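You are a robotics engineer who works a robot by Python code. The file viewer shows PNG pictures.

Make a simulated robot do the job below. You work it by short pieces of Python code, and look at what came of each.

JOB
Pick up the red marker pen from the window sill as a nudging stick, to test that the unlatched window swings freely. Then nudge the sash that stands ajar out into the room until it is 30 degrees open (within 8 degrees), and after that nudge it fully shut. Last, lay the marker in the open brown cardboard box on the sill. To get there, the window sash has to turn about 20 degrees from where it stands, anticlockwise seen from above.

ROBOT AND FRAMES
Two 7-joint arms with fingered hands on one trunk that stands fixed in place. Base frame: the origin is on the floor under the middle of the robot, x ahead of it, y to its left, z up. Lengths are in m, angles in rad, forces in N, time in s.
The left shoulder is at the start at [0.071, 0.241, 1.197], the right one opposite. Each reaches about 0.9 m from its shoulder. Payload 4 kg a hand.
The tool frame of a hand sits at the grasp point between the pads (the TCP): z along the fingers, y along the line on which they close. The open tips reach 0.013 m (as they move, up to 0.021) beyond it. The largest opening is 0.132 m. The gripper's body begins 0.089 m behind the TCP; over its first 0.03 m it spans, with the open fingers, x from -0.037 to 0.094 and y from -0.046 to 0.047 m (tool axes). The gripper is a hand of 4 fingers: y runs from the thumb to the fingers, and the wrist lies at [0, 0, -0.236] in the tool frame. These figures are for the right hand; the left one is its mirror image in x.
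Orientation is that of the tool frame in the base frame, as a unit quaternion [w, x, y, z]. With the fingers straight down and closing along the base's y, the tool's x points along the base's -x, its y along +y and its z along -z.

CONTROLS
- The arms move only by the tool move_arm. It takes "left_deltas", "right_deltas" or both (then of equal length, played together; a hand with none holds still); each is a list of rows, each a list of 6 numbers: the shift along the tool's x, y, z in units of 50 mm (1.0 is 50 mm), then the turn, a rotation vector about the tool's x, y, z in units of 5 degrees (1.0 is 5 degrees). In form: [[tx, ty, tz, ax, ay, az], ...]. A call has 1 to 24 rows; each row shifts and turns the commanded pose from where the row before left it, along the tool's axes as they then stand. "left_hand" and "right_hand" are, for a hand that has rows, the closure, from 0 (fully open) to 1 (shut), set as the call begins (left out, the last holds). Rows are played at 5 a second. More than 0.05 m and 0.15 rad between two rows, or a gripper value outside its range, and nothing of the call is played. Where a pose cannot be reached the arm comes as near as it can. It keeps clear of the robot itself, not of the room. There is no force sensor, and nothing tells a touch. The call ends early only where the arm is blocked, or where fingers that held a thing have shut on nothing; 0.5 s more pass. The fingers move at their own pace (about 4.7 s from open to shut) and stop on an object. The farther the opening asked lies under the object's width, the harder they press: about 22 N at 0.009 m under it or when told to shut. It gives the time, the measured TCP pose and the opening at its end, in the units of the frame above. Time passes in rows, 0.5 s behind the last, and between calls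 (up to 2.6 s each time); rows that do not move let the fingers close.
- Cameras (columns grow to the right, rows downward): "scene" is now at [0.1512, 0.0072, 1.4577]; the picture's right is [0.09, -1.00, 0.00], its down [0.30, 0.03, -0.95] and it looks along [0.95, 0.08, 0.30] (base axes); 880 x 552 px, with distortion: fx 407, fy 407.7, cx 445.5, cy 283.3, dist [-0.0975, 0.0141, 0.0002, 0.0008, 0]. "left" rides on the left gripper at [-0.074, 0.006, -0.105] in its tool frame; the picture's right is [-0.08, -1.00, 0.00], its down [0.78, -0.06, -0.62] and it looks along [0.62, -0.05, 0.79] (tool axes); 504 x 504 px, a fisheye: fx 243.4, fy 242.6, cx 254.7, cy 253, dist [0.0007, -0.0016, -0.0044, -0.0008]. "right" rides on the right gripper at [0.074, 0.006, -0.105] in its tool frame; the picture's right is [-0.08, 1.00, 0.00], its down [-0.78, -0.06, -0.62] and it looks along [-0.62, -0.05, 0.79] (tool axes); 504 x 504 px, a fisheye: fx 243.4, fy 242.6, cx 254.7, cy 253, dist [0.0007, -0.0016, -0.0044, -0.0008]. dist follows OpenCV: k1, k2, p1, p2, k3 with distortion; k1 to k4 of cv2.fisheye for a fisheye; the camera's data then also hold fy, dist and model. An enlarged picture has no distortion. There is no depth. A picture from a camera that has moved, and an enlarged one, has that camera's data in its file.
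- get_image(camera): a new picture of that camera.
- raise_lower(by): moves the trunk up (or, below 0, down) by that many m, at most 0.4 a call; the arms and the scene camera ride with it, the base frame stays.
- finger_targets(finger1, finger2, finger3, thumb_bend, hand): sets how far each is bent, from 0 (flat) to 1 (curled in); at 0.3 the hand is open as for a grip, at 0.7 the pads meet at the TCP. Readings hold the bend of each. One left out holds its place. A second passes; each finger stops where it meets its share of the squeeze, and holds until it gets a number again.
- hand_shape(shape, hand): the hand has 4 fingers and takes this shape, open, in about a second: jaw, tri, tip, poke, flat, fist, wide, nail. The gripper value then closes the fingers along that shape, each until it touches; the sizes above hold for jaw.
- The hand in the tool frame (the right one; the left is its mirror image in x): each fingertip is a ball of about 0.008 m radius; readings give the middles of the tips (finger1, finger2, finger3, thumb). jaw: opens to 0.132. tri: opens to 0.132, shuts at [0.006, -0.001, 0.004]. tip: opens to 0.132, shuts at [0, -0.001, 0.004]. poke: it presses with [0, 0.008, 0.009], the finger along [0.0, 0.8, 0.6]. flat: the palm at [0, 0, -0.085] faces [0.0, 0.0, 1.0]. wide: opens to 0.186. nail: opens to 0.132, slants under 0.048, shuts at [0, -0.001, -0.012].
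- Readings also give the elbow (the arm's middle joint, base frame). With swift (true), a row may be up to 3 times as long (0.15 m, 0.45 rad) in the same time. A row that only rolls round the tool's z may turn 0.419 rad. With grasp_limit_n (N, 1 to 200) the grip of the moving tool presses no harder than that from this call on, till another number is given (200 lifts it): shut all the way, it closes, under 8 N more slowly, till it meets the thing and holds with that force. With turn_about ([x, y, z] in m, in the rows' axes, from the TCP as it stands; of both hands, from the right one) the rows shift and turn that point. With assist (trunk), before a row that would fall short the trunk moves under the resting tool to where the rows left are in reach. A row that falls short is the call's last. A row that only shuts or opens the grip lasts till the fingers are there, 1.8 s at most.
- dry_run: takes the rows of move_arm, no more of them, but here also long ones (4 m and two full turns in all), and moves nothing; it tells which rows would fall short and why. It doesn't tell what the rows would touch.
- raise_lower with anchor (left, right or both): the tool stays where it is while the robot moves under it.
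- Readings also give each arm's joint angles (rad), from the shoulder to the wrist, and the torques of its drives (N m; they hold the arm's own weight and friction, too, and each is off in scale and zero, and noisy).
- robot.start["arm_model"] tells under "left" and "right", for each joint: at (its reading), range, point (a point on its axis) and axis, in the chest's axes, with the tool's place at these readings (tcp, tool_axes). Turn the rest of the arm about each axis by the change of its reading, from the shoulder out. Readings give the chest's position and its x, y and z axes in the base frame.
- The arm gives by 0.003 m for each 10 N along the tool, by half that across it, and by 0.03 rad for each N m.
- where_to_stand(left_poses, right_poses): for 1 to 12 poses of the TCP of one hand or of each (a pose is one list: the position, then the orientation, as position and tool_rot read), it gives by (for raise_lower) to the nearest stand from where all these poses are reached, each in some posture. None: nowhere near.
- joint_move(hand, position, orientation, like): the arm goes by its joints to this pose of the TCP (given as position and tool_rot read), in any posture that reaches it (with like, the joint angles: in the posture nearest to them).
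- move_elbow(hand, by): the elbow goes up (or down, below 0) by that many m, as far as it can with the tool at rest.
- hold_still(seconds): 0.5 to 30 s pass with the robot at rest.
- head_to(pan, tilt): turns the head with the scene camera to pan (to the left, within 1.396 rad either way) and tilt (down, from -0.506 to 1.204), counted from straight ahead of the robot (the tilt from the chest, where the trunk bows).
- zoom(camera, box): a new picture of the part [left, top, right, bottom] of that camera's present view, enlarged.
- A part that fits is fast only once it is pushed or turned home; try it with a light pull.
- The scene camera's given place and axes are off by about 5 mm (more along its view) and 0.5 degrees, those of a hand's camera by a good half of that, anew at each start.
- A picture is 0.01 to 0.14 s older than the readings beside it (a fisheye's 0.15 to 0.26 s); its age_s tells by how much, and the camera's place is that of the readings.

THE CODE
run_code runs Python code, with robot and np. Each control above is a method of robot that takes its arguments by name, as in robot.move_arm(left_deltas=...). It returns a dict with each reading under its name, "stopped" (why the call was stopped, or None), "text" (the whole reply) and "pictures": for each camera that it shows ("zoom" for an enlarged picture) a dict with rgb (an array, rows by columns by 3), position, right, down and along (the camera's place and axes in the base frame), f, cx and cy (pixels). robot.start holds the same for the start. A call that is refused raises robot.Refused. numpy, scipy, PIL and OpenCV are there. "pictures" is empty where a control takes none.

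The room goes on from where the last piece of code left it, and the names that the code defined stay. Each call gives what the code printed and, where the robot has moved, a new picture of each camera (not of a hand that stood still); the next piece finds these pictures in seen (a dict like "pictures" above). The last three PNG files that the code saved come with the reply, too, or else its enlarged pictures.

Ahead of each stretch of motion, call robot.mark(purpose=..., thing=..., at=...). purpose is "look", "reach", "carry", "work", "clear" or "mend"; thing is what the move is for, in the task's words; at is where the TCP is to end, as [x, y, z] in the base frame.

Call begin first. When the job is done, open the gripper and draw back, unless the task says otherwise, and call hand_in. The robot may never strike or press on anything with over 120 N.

Request:
begin()

```text
The code runs in /workdir/runs/start0.
clock: 0.0
left_position: [0.5379, 0.2413, 1.4028]
left_tool_rot: [0.002, 0.0, 1.0, 0.0]
left_width: 0.1319
left_shape: jaw
left_bend: [0.3, 0.3, 0.3, 0.3]
left_fingertips: [[-0.0231, 0.0742, 0.0055], [-0.0004, 0.0743, 0.0051], [0.0228, 0.0745, 0.0042], [-0.0001, -0.0763, 0.0043]]
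left_joint angles: [2.726, 0.082, 0.246, 0.679, -0.204, -1.986, 1.669]
left_joint torques: [15.94, -0.76, 0.72, -6.47, -0.18, 0.03, -0.14]
left_elbow: [0.2603, 0.2647, 1.485]
right_position: [0.4429, -0.2411, 1.4037]
right_tool_rot: [0.001, -0.001, 1.0, 0.001]
right_width: 0.132
right_shape: jaw
right_bend: [0.3, 0.3, 0.3, 0.3]
right_fingertips: [[0.023, 0.0744, 0.0053], [-0.0004, 0.074, 0.0046], [-0.0233, 0.0746, 0.0052], [-0.0002, -0.0751, 0.0042]]
right_joint angles: [2.958, 0.391, 0.688, 1.204, -0.501, -1.927, -1.117]
right_joint torques: [9.62, -3.0, 3.22, -5.4, 0.06, -0.01, 0.0]
right_elbow: [0.1806, -0.3534, 1.5048]
trunk travel left (down, up): [-0.21, 0.141]
chest position: [0.0515, 0.0007, 1.1987]
chest axes: [[0.9967, 0.0, -0.0806], [0.0, 1.0, 0.0], [0.0806, 0.0, 0.9967]]
head pan, tilt: [0.089, -0.302]
at 0 s; pictures: scene, right, left
```

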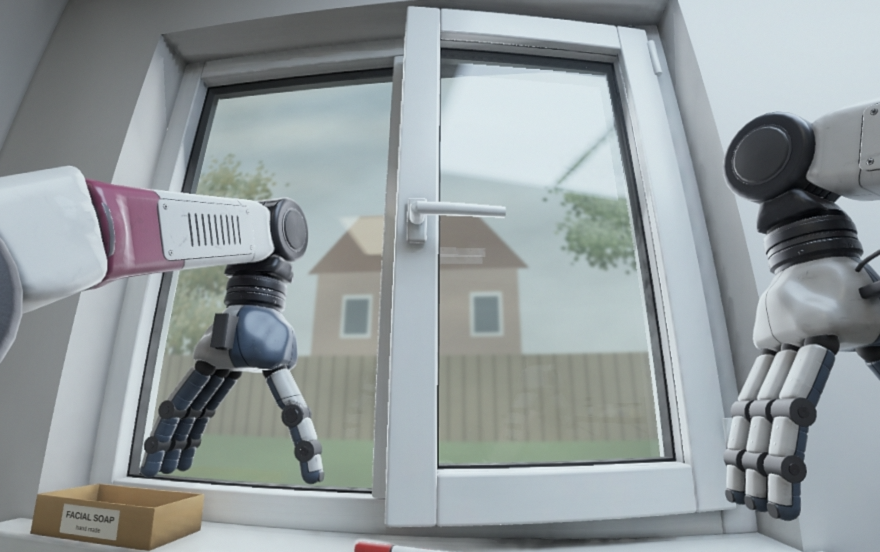

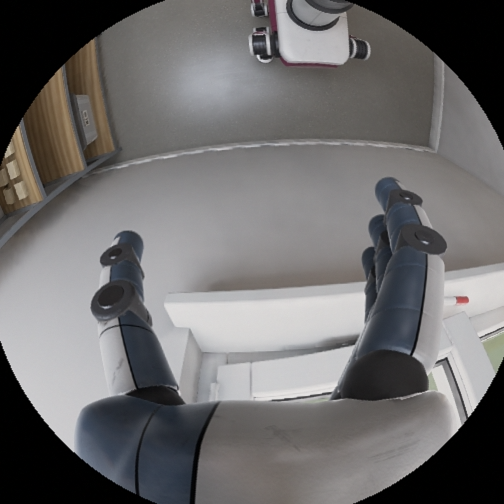

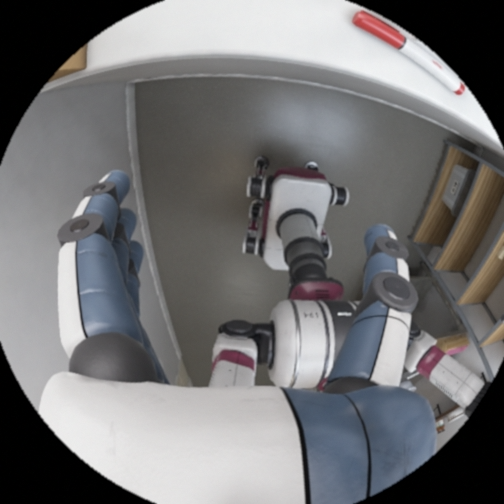

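```python
s=robot.start
for k,v in s.items():
    if k not in('pictures','text'): print(k,v)
for c,p in s['pictures'].items():
    print(c,{k:v for k,v in p.items() if k!='rgb'})
import os; print(os.listdir('.'))
```

```text
stopped None
clock 0.0
left_position [0.5379, 0.2413, 1.4028]
left_tool_rot [0.002, 0.0, 1.0, 0.0]
left_width 0.1319
left_shape jaw
left_bend [0.3, 0.3, 0.3, 0.3]
left_fingertips [[-0.0231, 0.0742, 0.0055], [-0.0004, 0.0743, 0.0051], [0.0228, 0.0745, 0.0042], [-0.0001, -0.0763, 0.0043]]
left_joint angles [2.726, 0.082, 0.246, 0.679, -0.204, -1.986, 1.669]
left_joint torques [15.94, -0.76, 0.72, -6.47, -0.18, 0.03, -0.14]
left_elbow [0.2603, 0.2647, 1.485]
right_position [0.4429, -0.2411, 1.4037]
right_tool_rot [0.001, -0.001, 1.0, 0.001]
right_width 0.132
right_shape jaw
right_bend [0.3, 0.3, 0.3, 0.3]
right_fingertips [[0.023, 0.0744, 0.0053], [-0.0004, 0.074, 0.0046], [-0.0233, 0.0746, 0.0052], [-0.0002, -0.0751, 0.0042]]
right_joint angles [2.958, 0.391, 0.688, 1.204, -0.501, -1.927, -1.117]
right_joint torques [9.62, -3.0, 3.22, -5.4, 0.06, -0.01, 0.0]
right_elbow [0.1806, -0.3534, 1.5048]
trunk travel left (down, up) [-0.21, 0.141]
chest position [0.0515, 0.0007, 1.1987]
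chest axes [[0.9967, 0.0, -0.0806], [0.0, 1.0, 0.0], [0.0806, 0.0, 0.9967]]
head pan, tilt [0.089, -0.302]
arm_model {'left': {'at': [2.72708, 0.08221, 0.24539, 0.67876, -0.20438, -1.98566, 1.66784], 'range': [[-1.15192, 2.96706], [-0.40143, 2.56563], [-2.56563, 2.56563], [0.03491, 2.51327], [-2.86234, 2.86234], [-2.00713, 2.00713], [-3.00197, 3.00197]], 'point': [[0.02, 0.1702, 0.0], [0.02, 0.2412, 0.0], [0.0613, 0.2496, 0.0939], [0.185, 0.262, 0.3017], [0.2602, 0.2604, 0.3762], [0.4487, 0.2414, 0.4788], [0.4532, 0.2414, 0.424]], 'axis': [[0.0, -1.0, 0.0], [-0.9153, 0.0, 0.4028], [-0.4015, -0.0821, -0.9122], [0.1903, 0.9668, -0.1708], [-0.875, 0.0881, -0.4761], [-0.096, -0.9954, -0.0078], [-0.0817, 0.0001, 0.9967]], 'slides': [False, False, False, False, False, False, False], 'tcp': [0.468, 0.2414, 0.2433], 'tool_axes': [[-0.9967, -0.0007, -0.0817], [-0.0006, 1.0, -0.0001], [0.0817, -0.0001, -0.9967]]}, 'right': {'at': [2.95763, 0.3906, 0.68679, 1.20515, -0.50161, -1.92615, -1.11753], 'range': [[-1.15192, 2.96706], [-0.40143, 2.56563], [-2.56563, 2.56563], [0.03491, 2.51327], [-2.86234, 2.86234], [-2.00713, 2.00713], [-3.00197, 3.00197]], 'point': [[0.02, -0.1702, 0.0], [0.02, -0.2412, 0.0], [0.0374, -0.2804, 0.0936], [0.1025, -0.3541, 0.3149], [0.1808, -0.3296, 0.3817], [0.3557, -0.2409, 0.4711], [0.3601, -0.241, 0.4163]], 'axis': [[0.0, -1.0, 0.0], [0.9831, 0.0, -0.1829], [0.1691, -0.3808, 0.9091], [-0.5696, 0.715, 0.4054], [0.8116, 0.4114, 0.4147], [0.437, -0.8987, 0.0361], [0.081, -0.0007, -0.9967]], 'slides': [False, False, False, False, False, False, False], 'tcp': [0.3748, -0.2411, 0.2355], 'tool_axes': [[-0.9967, -0.0007, -0.081], [-0.0007, 1.0, -0.0008], [0.081, -0.0007, -0.9967]]}}
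scene {'position': array([0.1512, 0.0072, 1.4577]), 'right': array([ 0.0887, -0.9961,  0.    ]), 'down': array([ 0.296 ,  0.0264, -0.9548]), 'along': array([0.9511, 0.0847, 0.2972]), 'f': 407.0, 'cx': 445.5, 'cy': 283.3, 'fy': 407.7, 'dist': array([-0.0975,  0.0141,  0.0002,  0.0008,  0.    ]), 'model': 'radial', 'age_s': 0.112}
right {'position': array([ 0.3689, -0.2355,  1.5087]), 'right': array([7.690e-02, 9.971e-01, 3.000e-04]), 'down': array([ 0.7844, -0.0607,  0.6173]), 'along': array([ 0.6155, -0.0472, -0.7868]), 'f': 243.4, 'cx': 254.7, 'cy': 253.0, 'fy': 242.6, 'dist': array([ 0.0007, -0.0016, -0.0044, -0.0008]), 'model': 'fisheye', 'age_s': 0.202}
left {'position': array([0.612 , 0.2474, 1.5091]), 'right': array([ 7.820e-02, -9.969e-01,  4.000e-04]), 'down': array([-0.7855, -0.0614,  0.6158]), 'along': array([-0.6139, -0.0484, -0.7879]), 'f': 243.4, 'cx': 254.7, 'cy': 253.0, 'fy': 242.6, 'dist': array([ 0.0007, -0.0016, -0.0044, -0.0008]), 'model': 'fisheye', 'age_s': 0.213}
['now.json', '.link', '.new', '.mark', '.shown', 'printed.txt', 'pics']
at 0 s; pictures: none, as the robot has not moved
```

```python
import cv2
from PIL import Image
from scipy.spatial.transform import Rotation as R
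P0=dict(robot.start['pictures'])
def ray(p,u,v):
    K=np.array([[p['f'],0,p['cx']],[0,p.get('fy',p['f']),p['cy']],[0,0,1]],float)
    pt=np.array([[[u,v]]],float)
    m=p.get('model')
    if m=='fisheye': x,y=cv2.fisheye.undistortPoints(pt,K,np.array(p['dist'],float))[0,0]
    elif m=='radial': x,y=cv2.undistortPointsIter(pt,K,np.array(p['dist'],float),None,None,(3,100,1e-9))[0,0]
    else: x,y=(u-p['cx'])/p['f'],(v-p['cy'])/p.get('fy',p['f'])
    d=x*np.array(p['right'])+y*np.array(p['down'])+np.array(p['along'])
    return np.array(p['position'],float),d/np.linalg.norm(d)
def proj(p,X):
    X=np.atleast_2d(np.array(X,float))-np.array(p['position'])
    c=np.stack([X@np.array(p['right']),X@np.array(p['down']),X@np.array(p['along'])],1)
    K=np.array([[p['f'],0,p['cx']],[0,p.get('fy',p['f']),p['cy']],[0,0,1]],float)
    m=p.get('model')
    if m=='fisheye':
        r=np.hypot(c[:,0],c[:,1]); th=np.arctan2(r,c[:,2]); k=p['dist']
        td=th*(1+k[0]*th**2+k[1]*th**4+k[2]*th**6+k[3]*th**8)
        return np.stack([K[0,0]*td*c[:,0]/r+K[0,2],K[1,1]*td*c[:,1]/r+K[1,2]],1)
    d=np.array(p['dist'],float) if m=='radial' else np.zeros(5)
    return cv2.projectPoints(c,np.zeros(3),np.zeros(3),K,d)[0][:,0]
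def onz(p,u,v,z):
    o,d=ray(p,u,v); return o+d*(z-o[2])/d[2]
def tri(rays):
    A=np.zeros((3,3));b=np.zeros(3)
    for o,d in rays:
        M=np.eye(3)-np.outer(d,d);A+=M;b+=M@o
    X=np.linalg.solve(A,b)
    return X,[float(np.linalg.norm(np.cross(X-o,d))) for o,d in rays]
def save(p,name,sc=1,box=None):
    im=Image.fromarray(np.asarray(p['rgb']).astype('uint8'))
    if box: im=im.crop(box)
    im=im.resize((int(im.width*sc),int(im.height*sc)),Image.BICUBIC); im.save(name)
Z_top=robot.zoom(camera='scene',box=[380,0,700,200])['pictures']['zoom']
Z_bot=robot.zoom(camera='scene',box=[340,400,780,552])['pictures']['zoom']
robot.mark(purpose='look',thing='window sill with marker pen and box',at=robot.start['right_position'])
r=robot.head_to(pan=0.089,tilt=0.2)
print(r['text'])
save(P0['left'],'l0.png',2);save(P0['right'],'r0.png',2);save(Z_bot,'zb.png')
print({k:v for k,v in Z_bot.items() if k!='rgb'},Z_bot['rgb'].shape)
```

```text
clock: 1.3
left_position: [0.538, 0.2413, 1.4028]
left_tool_rot: [0.002, 0.0, 1.0, 0.0]
left_width: 0.1319
left_shape: jaw
left_bend: [0.3, 0.3, 0.3, 0.3]
left_fingertips: [[-0.0231, 0.0742, 0.0055], [-0.0004, 0.0743, 0.0051], [0.0228, 0.0745, 0.0042], [-0.0001, -0.0763, 0.0043]]
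left_joint angles: [2.726, 0.082, 0.246, 0.679, -0.204, -1.986, 1.669]
left_joint torques: [15.64, -0.37, 0.61, -6.43, -0.19, -0.02, -0.15]
left_elbow: [0.2603, 0.2647, 1.485]
right_position: [0.443, -0.2411, 1.4037]
right_tool_rot: [0.001, -0.001, 1.0, 0.001]
right_width: 0.132
right_shape: jaw
right_bend: [0.3, 0.3, 0.3, 0.3]
right_fingertips: [[0.023, 0.0744, 0.0053], [-0.0004, 0.074, 0.0046], [-0.0233, 0.0746, 0.0052], [-0.0002, -0.0751, 0.0042]]
right_joint angles: [2.958, 0.391, 0.688, 1.204, -0.501, -1.927, -1.117]
right_joint torques: [9.81, -3.04, 3.19, -5.2, 0.03, -0.04, 0.01]
right_elbow: [0.1806, -0.3534, 1.5048]
trunk travel left (down, up): [-0.21, 0.141]
chest position: [0.0515, 0.0007, 1.1987]
chest axes: [[0.9967, 0.0, -0.0806], [0.0, 1.0, 0.0], [0.0806, 0.0, 0.9967]]
head pan, tilt: [0.089, 0.199]
{'position': array([0.1512, 0.0072, 1.4577]), 'right': array([ 0.0887, -0.9961,  0.    ]), 'down': array([ 0.296 ,  0.0264, -0.9548]), 'along': array([0.9511, 0.0847, 0.2972]), 'f': 738.4, 'cx': 201.7, 'cy': -59.7, 'age_s': 0.112} (548, 880, 3)
at 1 s; pictures: scene, l0.png, r0.png, zb.png
```

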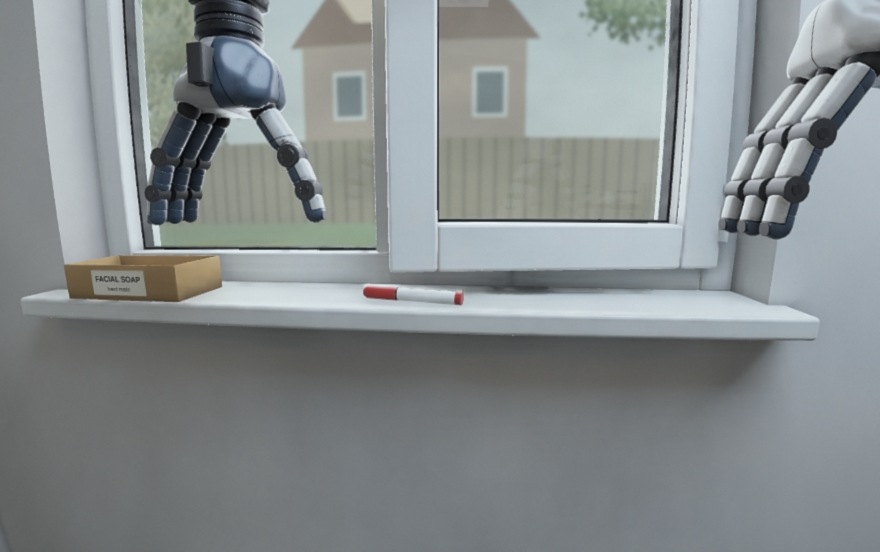

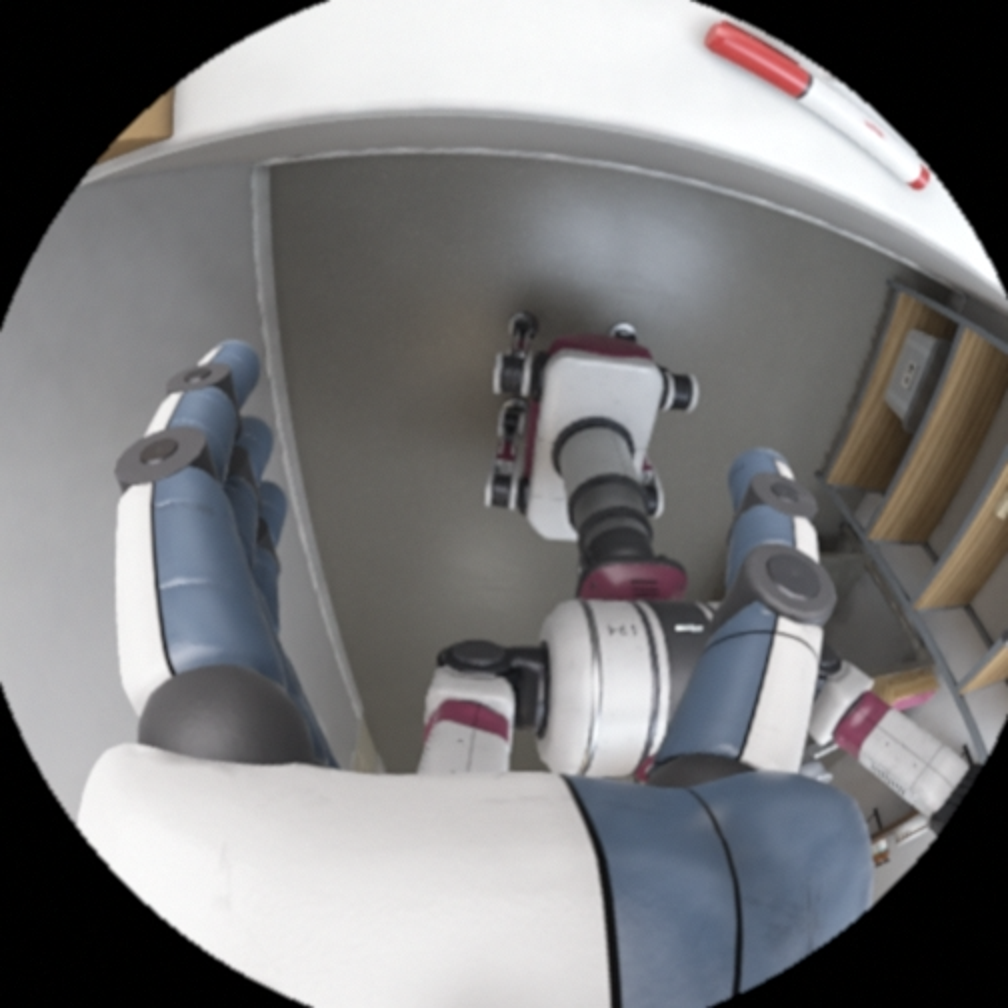

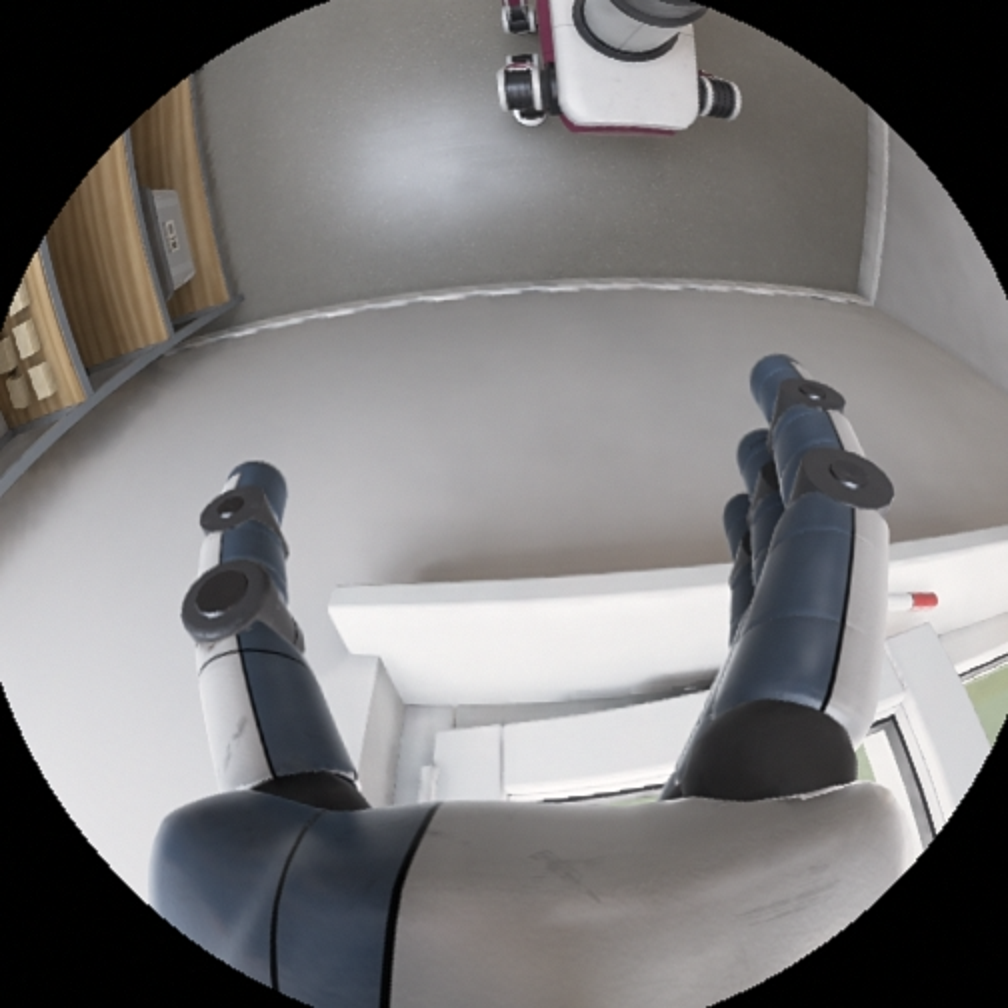

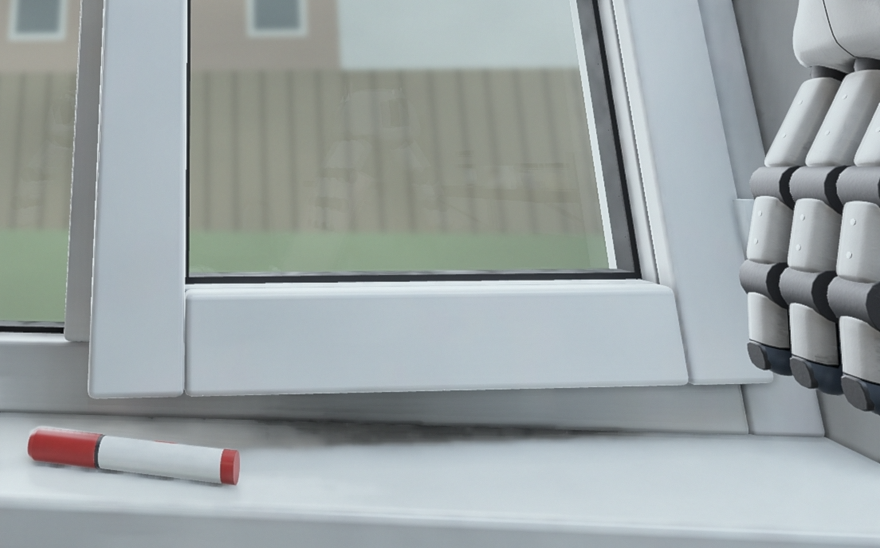

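```python
P1=seen['scene']
print({k:v for k,v in P1.items() if k!='rgb'})
Zm=robot.zoom(camera='scene',box=[330,220,490,320])['pictures']['zoom']
Zb=robot.zoom(camera='scene',box=[10,200,250,350])['pictures']['zoom']
Zh=robot.zoom(camera='scene',box=[610,200,850,350])['pictures']['zoom']
save(Zm,'a.png');save(Zb,'b.png');save(Zh,'c.png')
```

```text
{'position': array([0.1659, 0.0085, 1.412 ]), 'right': array([ 0.0887, -0.9961,  0.    ]), 'down': array([-0.1974, -0.0176, -0.9802]), 'along': array([ 0.9763,  0.087 , -0.1982]), 'f': 407.0, 'cx': 445.5, 'cy': 283.3, 'fy': 407.7, 'dist': array([-0.0975,  0.0141,  0.0002,  0.0008,  0.    ]), 'model': 'radial', 'age_s': 0.136}
at 1 s; pictures: a.png, b.png, c.png
```

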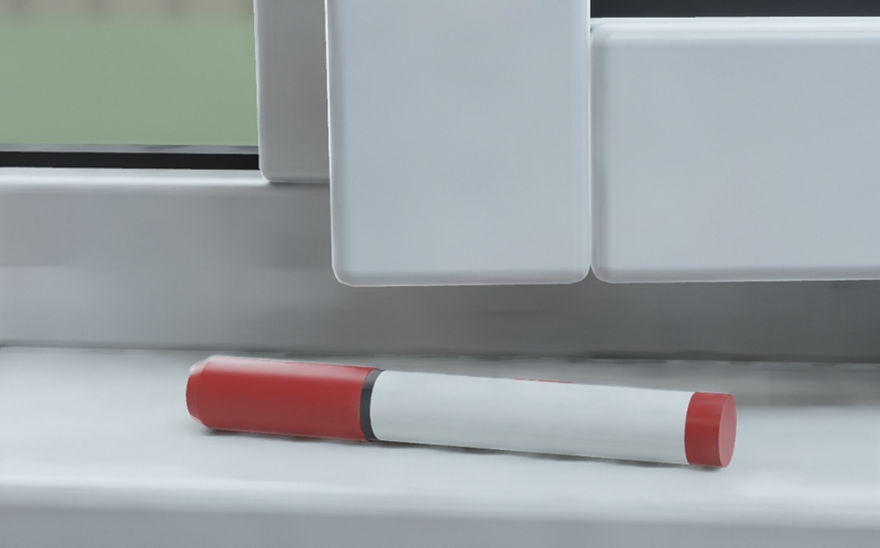

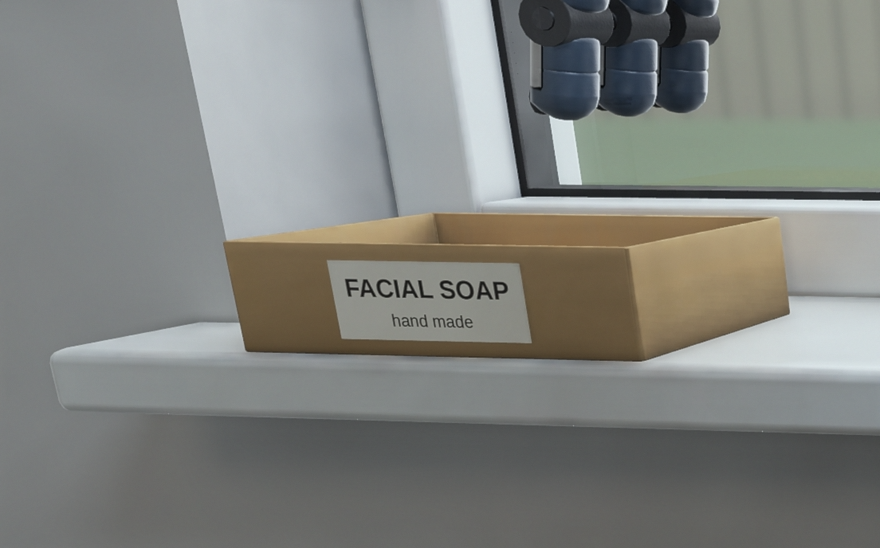

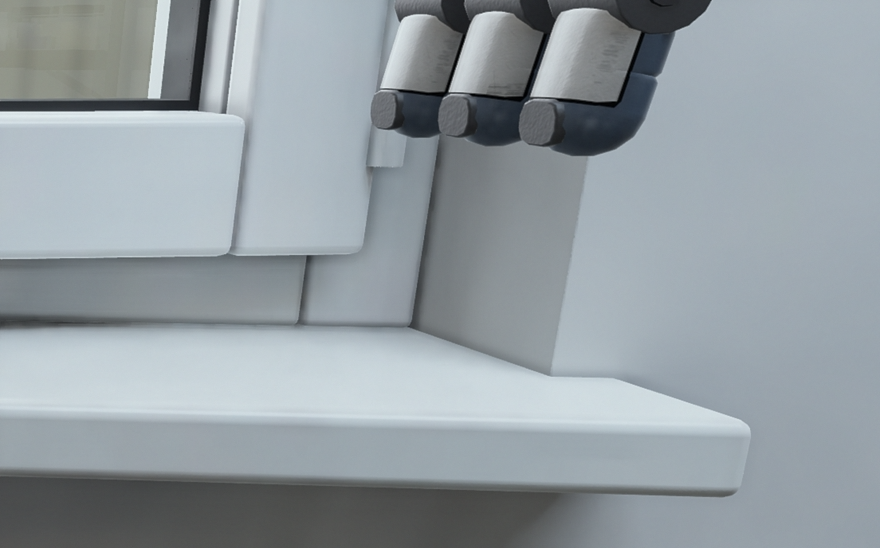

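```python
np.set_printoptions(precision=4,suppress=True)
L0,R0,S0=P0['left'],P0['right'],P0['scene']
print('cap end',tri([ray(Zm,192,392),ray(L0,714/2,33/2),ray(R0,937/2,600/2)]))
print('cap ring',tri([ray(Zm,378,405),ray(L0,806/2,85/2),ray(R0,912/2,601/2)]))
print('tail',tri([ray(Zm,727,430),ray(L0,924/2,181/2)]))
print('sill right front top',tri([ray(Zh,750,424),ray(R0,329/2,606/2)]))
print('reveal corner',tri([ray(Zh,551,375),ray(R0,380/2,657/2)]))
print('reveal back',tri([ray(Zh,411,327),ray(R0,405/2,705/2)]))
print('sash bl',tri([ray(Zm,335,285),ray(R0,929/2,623/2)]))
print('sash br',tri([ray(Zh,362,252),ray(R0,435/2,732/2)]))
print('box fr bottom',tri([ray(Zb,642,360),ray(L0,171/2,137/2)]))
ZR1=robot.zoom(camera='right',box=[150,270,290,410])['pictures']['zoom']
ZR2=robot.zoom(camera='right',box=[380,250,504,420])['pictures']['zoom']
ZL1=robot.zoom(camera='left',box=[340,0,480,120])['pictures']['zoom']
save(ZR1,'a.png');save(ZR2,'b.png');save(ZL1,'c.png')
```

```text
cap end (array([0.6973, 0.1703, 1.2927]), [0.003021922270429359, 0.005299489763644168, 0.005931557776994474])
cap ring (array([0.688 , 0.1222, 1.2926]), [0.004157606607380844, 0.005192474528595821, 0.006477742688085673])
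tail (array([0.6765, 0.0321, 1.289 ]), [0.00034349469698625735, 0.00034349469698627703])
sill right front top (array([ 0.6287, -0.3927,  1.2839]), [0.0013761154120312522, 0.0013761154120311386])
reveal corner (array([ 0.6912, -0.3696,  1.2858]), [0.00275379105677359, 0.0027537910567739])
reveal back (array([ 0.775 , -0.3679,  1.2862]), [0.0017710834664438925, 0.001771083466443712])
sash bl (array([0.6799, 0.1272, 1.3229]), [0.0013456124067154904, 0.0013456124067153425])
sash br (array([ 0.7561, -0.3312,  1.3238]), [0.0017633046377729701, 0.0017633046377724735])
box fr bottom (array([0.6525, 0.4208, 1.2803]), [0.001600305245746355, 0.0016003052457464401])
at 1 s; pictures: a.png, b.png, c.png
```

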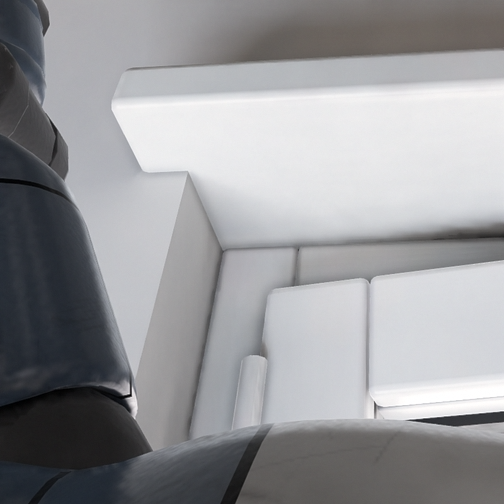

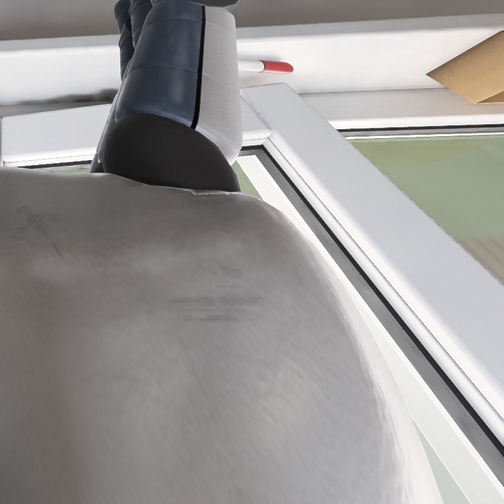

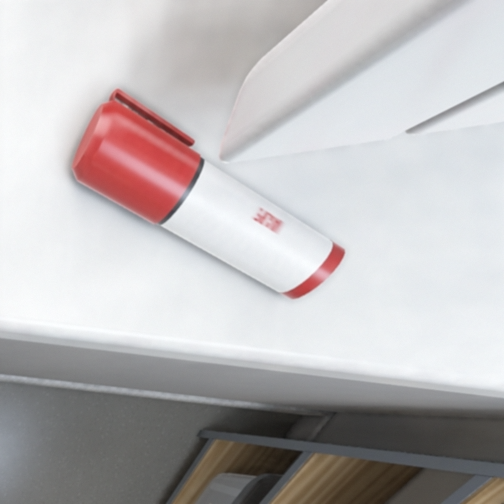

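```python
ZL2=robot.zoom(camera='left',box=[420,0,504,84])['pictures']['zoom']
ZL3=robot.zoom(camera='left',box=[0,0,120,120])['pictures']['zoom']
ZL4=robot.zoom(camera='left',box=[330,0,504,60])['pictures']['zoom']
for z in (ZL1,ZL2,ZL3,ZL4): print({k:v for k,v in z.items() if k!='rgb'},z['rgb'].shape)
save(ZL2,'a.png',2);save(ZL3,'b.png',2);save(ZL4,'c.png',2)
```

```text
{'position': array([0.612 , 0.2474, 1.5091]), 'right': array([ 0.0782, -0.9969,  0.0004]), 'down': array([-0.7855, -0.0614,  0.6158]), 'along': array([-0.6139, -0.0484, -0.7879]), 'f': 290.6, 'cx': -119.4, 'cy': 623.0, 'age_s': 0.204} (504, 504, 3)
{'position': array([0.612 , 0.2474, 1.5091]), 'right': array([ 0.0782, -0.9969,  0.0004]), 'down': array([-0.7855, -0.0614,  0.6158]), 'along': array([-0.6139, -0.0484, -0.7879]), 'f': 454.8, 'cx': -471.5, 'cy': 975.1, 'age_s': 0.204} (504, 504, 3)
{'position': array([0.612 , 0.2474, 1.5091]), 'right': array([ 0.0782, -0.9969,  0.0004]), 'down': array([-0.7855, -0.0614,  0.6158]), 'along': array([-0.6139, -0.0484, -0.7879]), 'f': 347.9, 'cx': 745.9, 'cy': 745.9, 'age_s': 0.204} (504, 504, 3)
{'position': array([0.612 , 0.2474, 1.5091]), 'right': array([ 0.0782, -0.9969,  0.0004]), 'down': array([-0.7855, -0.0614,  0.6158]), 'along': array([-0.6139, -0.0484, -0.7879]), 'f': 291.8, 'cx': -121.9, 'cy': 625.5, 'age_s': 0.204} (504, 504, 3)
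at 1 s; pictures: a.png, b.png, c.png
```

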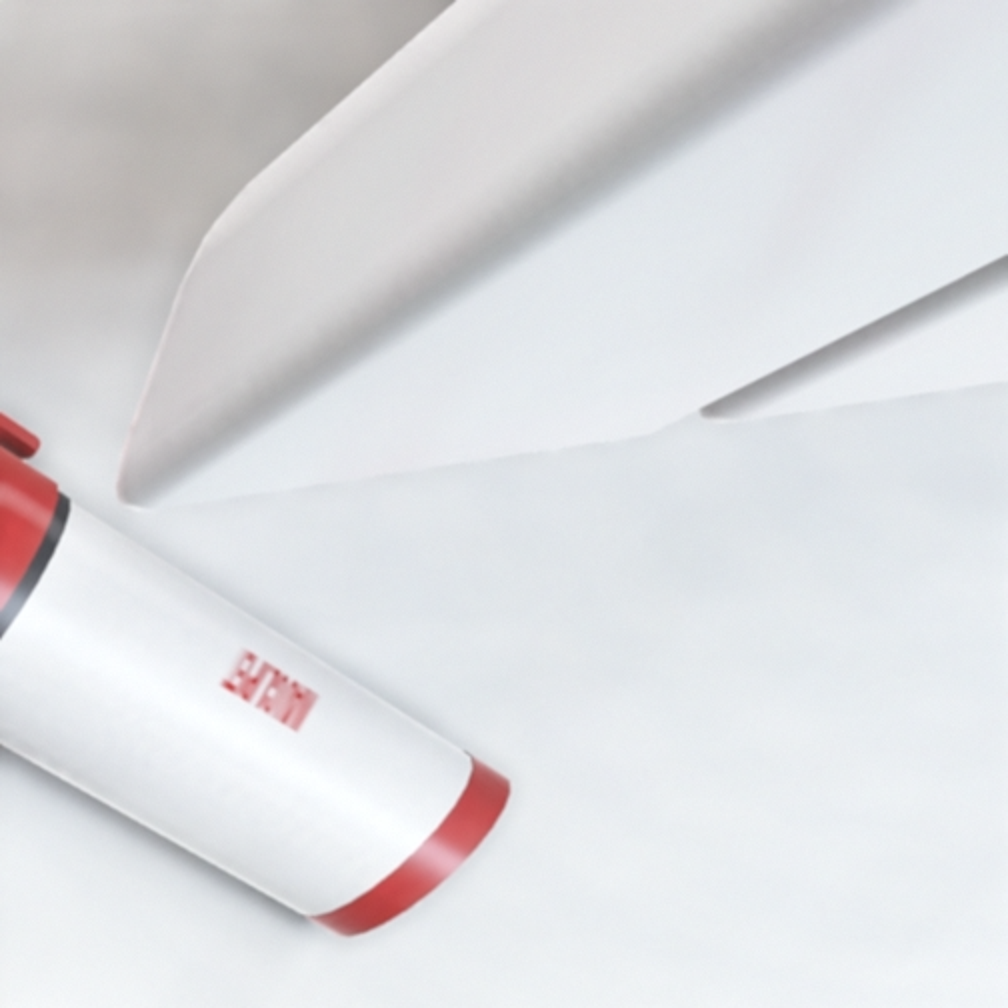

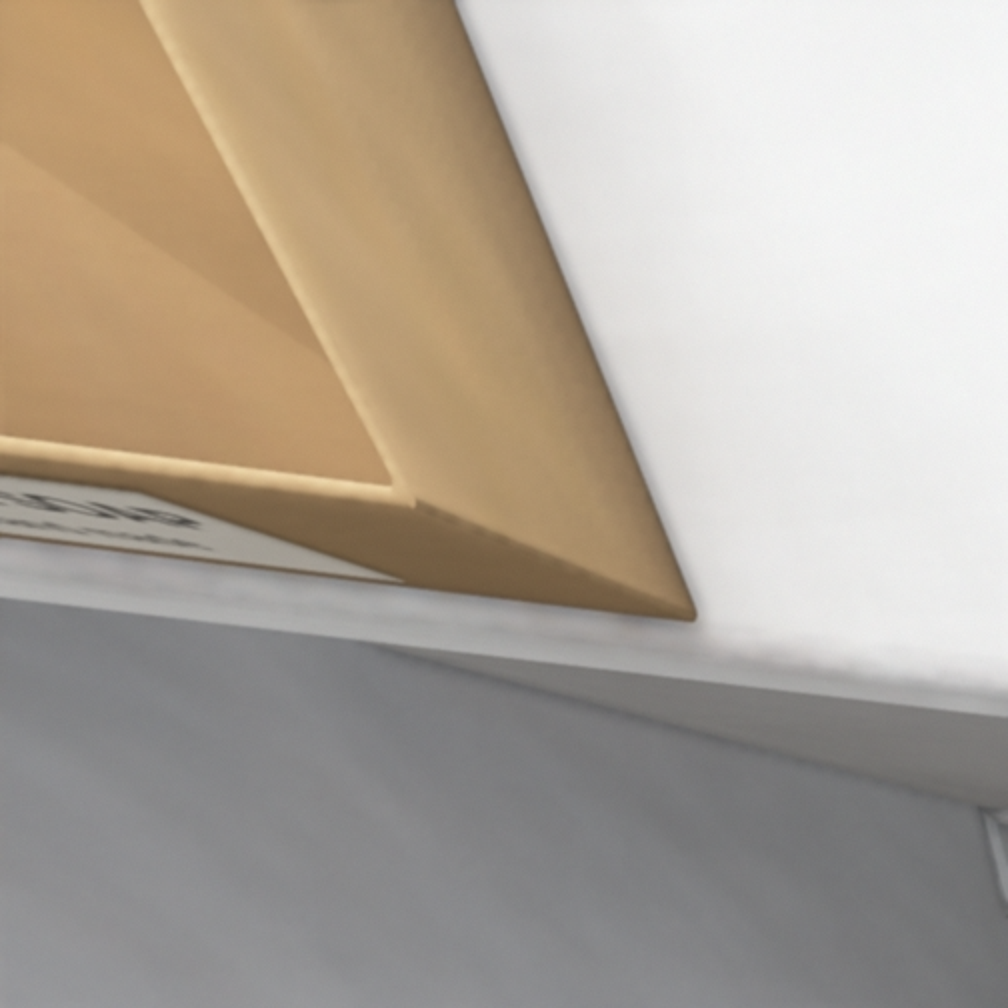

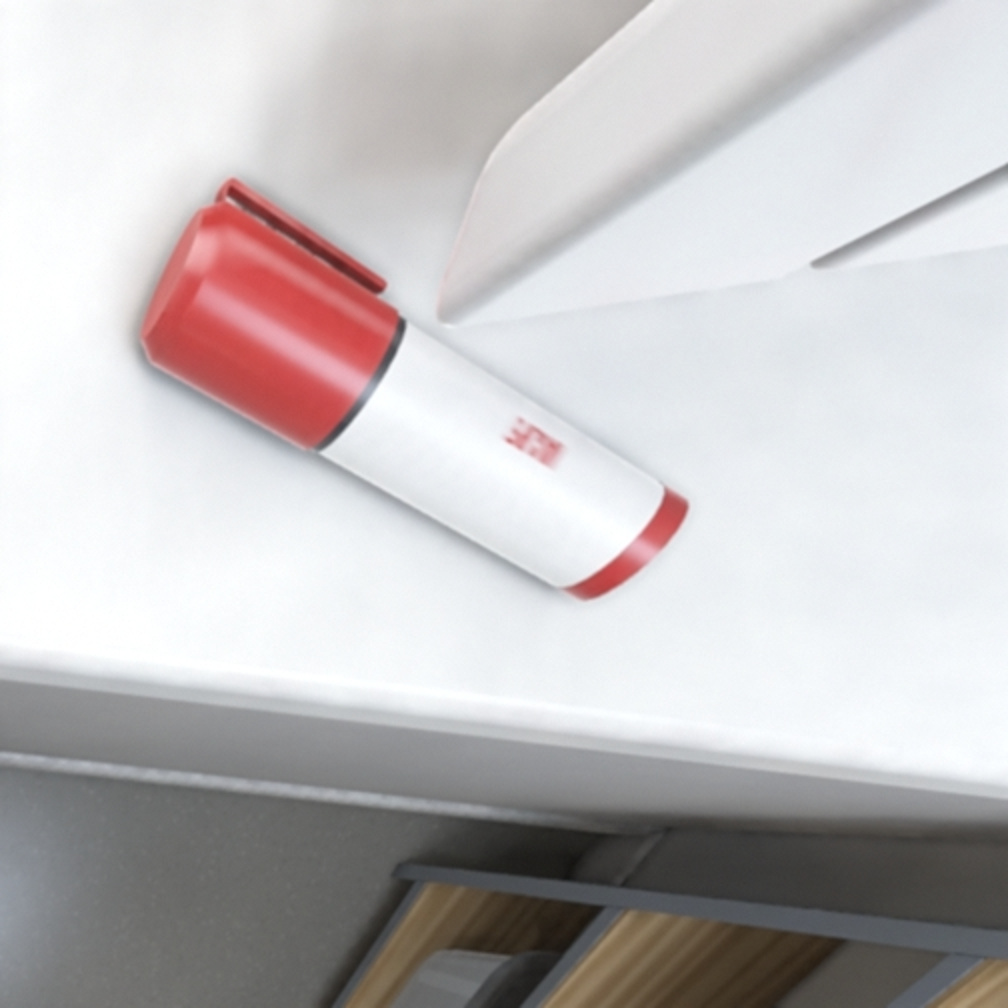

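```python
ZR3=robot.zoom(camera='right',box=[435,280,495,340])['pictures']['zoom']
ZR4=robot.zoom(camera='right',box=[460,255,504,315])['pictures']['zoom']
save(ZR3,'a.png',2);save(ZR1,'b.png',2);save(ZR2,'c.png',2)
```

```text
at 1 s; pictures: a.png, b.png, c.png
```

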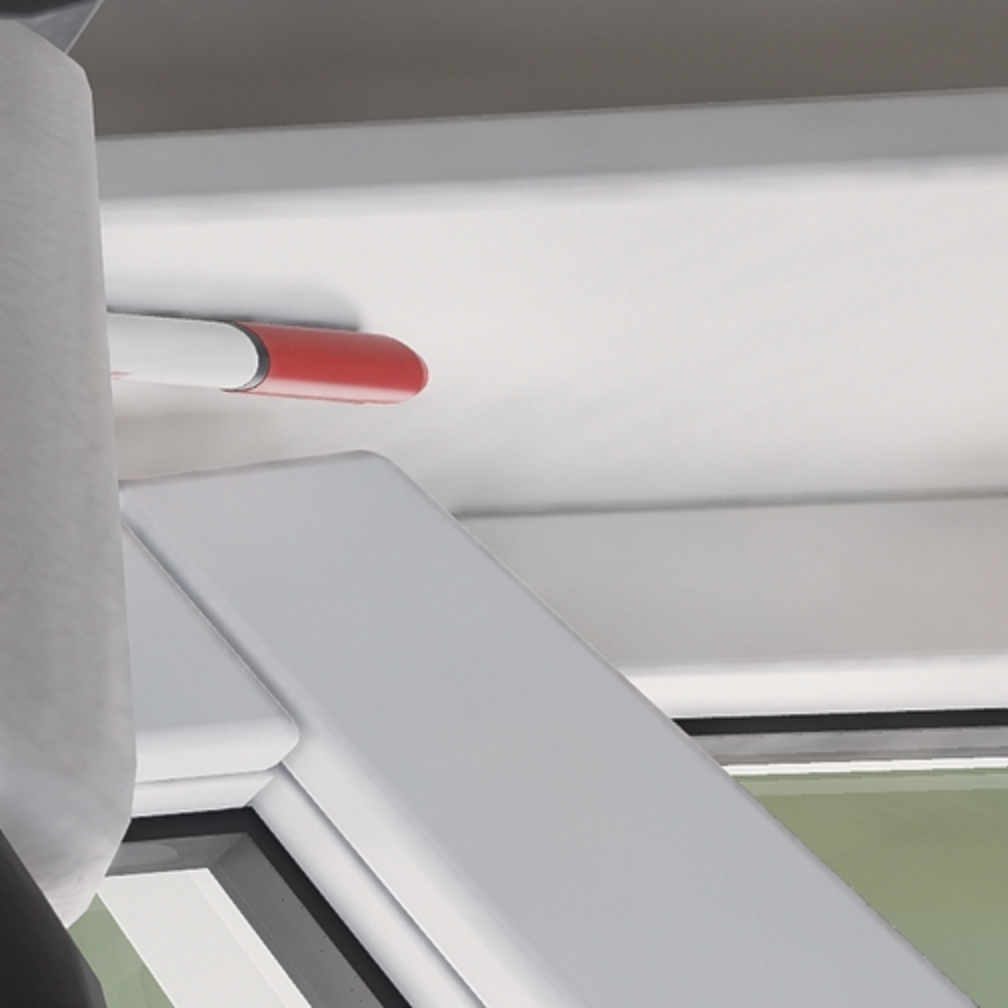

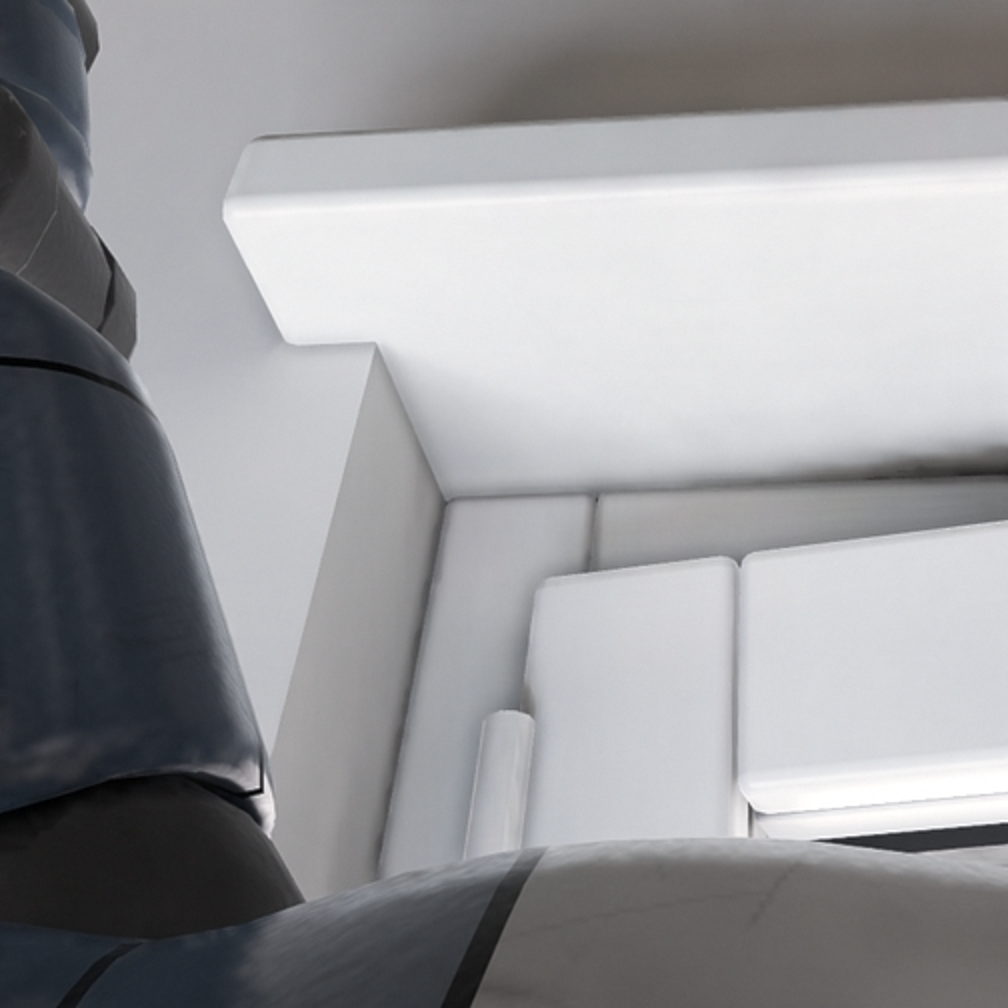

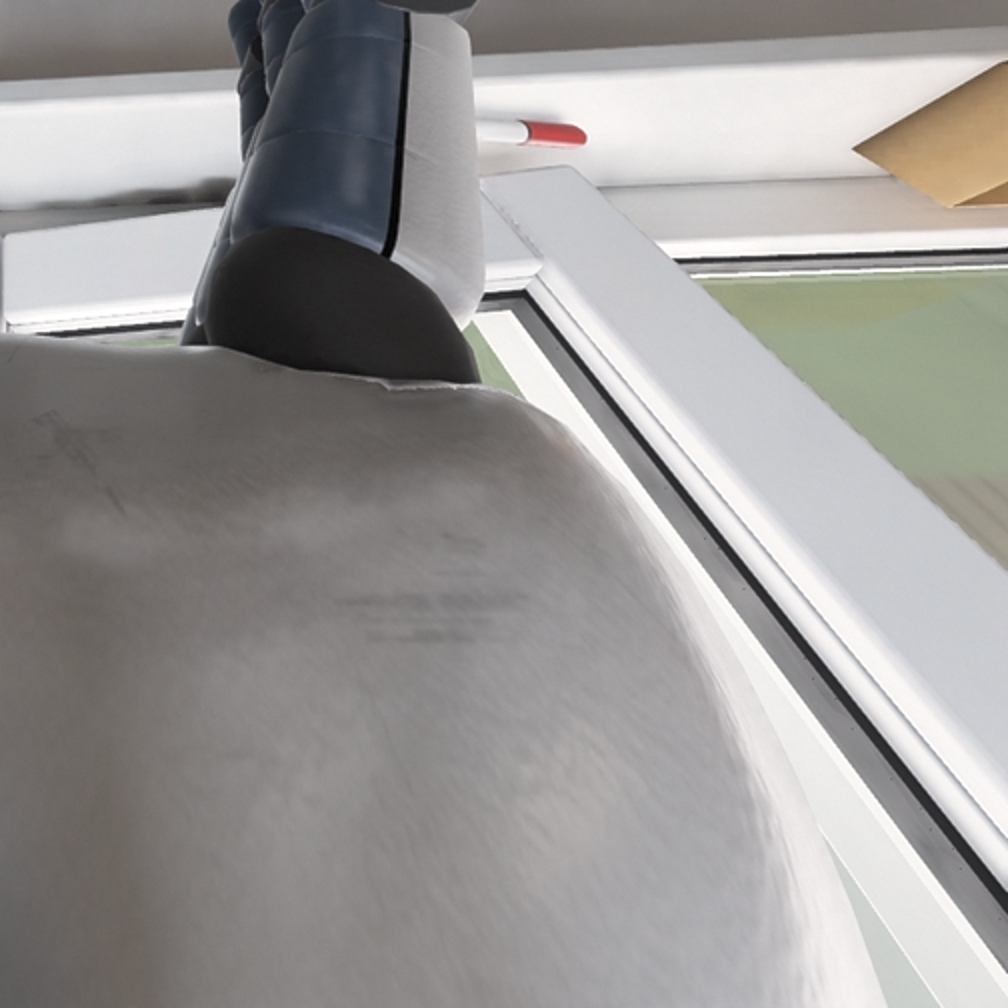

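```python
from scipy.optimize import least_squares
def corr(p,c):
    q=dict(p); M=np.stack([p['right'],p['down'],p['along']],1)
    M2=M@R.from_rotvec(c[3:]).as_matrix()
    q['position']=np.array(p['position'])+M@c[:3]; q['right'],q['down'],q['along']=M2.T
    return q
h=lambda u,v:(u/2-.25,v/2-.25)
obs={
'cap':[('s',Zm,(198,390)),('l',ZL4,h(172,280)),('r',ZR3,h(405,368))],
'ring':[('s',Zm,(378,405)),('l',ZL4,h(360,384)),('r',ZR3,h(238,357))],
'tail':[('s',Zm,(728,430)),('l',ZL4,h(636,551))],
'sbl':[('s',Zm,(334,286)),('l',ZL4,h(438,329)),('r',ZR3,h(378,448))],
'sjl':[('s',Zm,(591,283)),('l',ZL4,h(812,272))],
'sjr':[('s',Zh,(231,256)),('r',ZR1,h(740,554))],
'sbr':[('s',Zh,(361,254)),('r',ZR1,h(538,578))],
'fj':[('s',Zh,(298,323)),('r',ZR1,h(597,494))],
'rb':[('s',Zh,(411,327)),('r',ZR1,h(445,499))],
'rf':[('s',Zh,(551,375)),('r',ZR1,h(376,343))],
'hinge':[('s',Zh,(385,166)),('r',ZR1,h(508,722))],
'bfrb':[('s',Zb,(642,360)),('l',ZL3,h(697,620))],
'bfrt':[('s',Zb,(628,248)),('l',ZL3,h(415,503))],
'bbrb':[('s',Zb,(790,313)),('r',ZR2,h(853,149))],
'bbrt':[('s',Zb,(779,217)),('r',ZR2,h(948,207))],
}
def fit(obs):
    names=list(obs)
    X0=np.array([tri([ray(p,*uv) for _,p,uv in obs[n]])[0] for n in names])
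    def res(x):
        C=dict(zip('slr',x[:18].reshape(3,6))); zs=x[18]; X=dict(zip(names,x[19:].reshape(-1,3)))
        r=[]
        for n in names:
            for c,p,uv in obs[n]:
                o,d=ray(corr(p,C[c]),*uv); r+=list(np.cross(X[n]-o,d)/0.001)
        r+=list(C['s']/[.004,.004,.007,.007,.007,.007])+list(C['l']/[.003,.003,.003,.005,.005,.005])+list(C['r']/[.003,.003,.003,.005,.005,.005])
        for n in('fj','rb','rf','bfrb','bbrb'): r.append((X[n][2]-zs)/.0007)
        for n in('cap','ring','tail'): r.append((X[n][2]-zs-.0095)/.0007)
        for n in('sjl','sjr','sbr'): r.append((X[n][2]-X['sbl'][2])/.0007)
        r+=list((X['bfrb']-X['bfrt'])[:2]/.001)+list((X['bbrb']-X['bbrt'])[:2]/.001)+[(X['bbrt'][2]-X['bfrt'][2])/.001]
        return np.array(r)
    s=least_squares(res,np.r_[np.zeros(18),1.283,X0.ravel()])
    x=s.x
    return dict(zip('slr',x[:18].reshape(3,6))),x[18],dict(zip(names,x[19:].reshape(-1,3))),s
C,zs,X,sol=fit(obs)
print(sol.cost,C,zs)
for n in X: print(n,X[n])
cl=lambda p:corr(p,C['l']); cs=lambda p:corr(p,C['s']); cr=lambda p:corr(p,C['r'])
print('sill edge',onz(cl(ZL4),*h(0,680),zs-.003),onz(cl(ZL4),*h(1000,785),zs-.003),onz(cl(ZL3),*h(0,600),zs-.003),onz(cr(ZR1),*h(230,205),zs-.002))
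print('sash side back',onz(cl(ZL4),*h(495,150),X['sbl'][2]))
print('frame base',onz(cr(ZR3),*h(460,516),zs),onz(cr(ZR3),*h(1000,495),zs),onz(cr(ZR2),*h(880,177),zs))
zt=X['bfrt'][2]
print('box',onz(cs(Zb),224,241,zt),onz(cs(Zb),434,213,zt),onz(cs(Zb),247,350,zs))
print('dia',np.linalg.norm(X['ring']-Zm['position'])*74/Zm['f'])
```

```text
6.740601568552239 {'s': array([-0.0018, -0.0007,  0.0043, -0.0028, -0.0007, -0.0008]), 'l': array([-0.0014,  0.002 ,  0.0017, -0.0023, -0.0006, -0.0002]), 'r': array([-0.0021,  0.0016,  0.0014, -0.0027, -0.0041,  0.0012])} 1.2802608110987137
cap [0.6992 0.169  1.2897]
ring [0.6902 0.1214 1.2897]
tail [0.6731 0.035  1.2893]
sbl [0.6865 0.1292 1.3192]
sjl [0.6963 0.0683 1.3195]
sjr [ 0.7583 -0.274   1.3191]
sbr [ 0.7688 -0.335   1.3191]
fj [ 0.7938 -0.3252  1.2805]
rb [ 0.7934 -0.3759  1.2803]
rf [ 0.7039 -0.3762  1.2804]
hinge [ 0.7662 -0.3379  1.3588]
bfrb [0.65   0.4197 1.2804]
bfrt [0.6501 0.4194 1.3298]
bbrb [0.7482 0.4185 1.2804]
bbrt [0.7483 0.4185 1.3299]
sill edge [0.6401 0.1814 1.2773] [ 0.6414 -0.1356  1.2773] [0.642  0.567  1.2773] [ 0.6421 -0.4001  1.2783]
sash side back [0.7029 0.1326 1.3192]
frame base [0.7928 0.2536 1.2803] [0.793  0.4086 1.2803] [0.7939 0.484  1.2803]
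box [0.6523 0.6128 1.3298] [0.7495 0.6095 1.3298] [0.6516 0.6118 1.2803]
dia 0.01838851242648051
at 1 s; pictures: none, as the robot has not moved
```

```python
ZH=robot.zoom(camera='scene',box=[60,0,440,238])['pictures']['zoom']
save(ZH,'a.png',1.5)
save(S0,'b.png',3,box=(120,170,360,500))
save(S0,'c.png',2.5,box=(680,90,880,530))
```

```text
at 1 s; pictures: a.png, b.png, c.png
```

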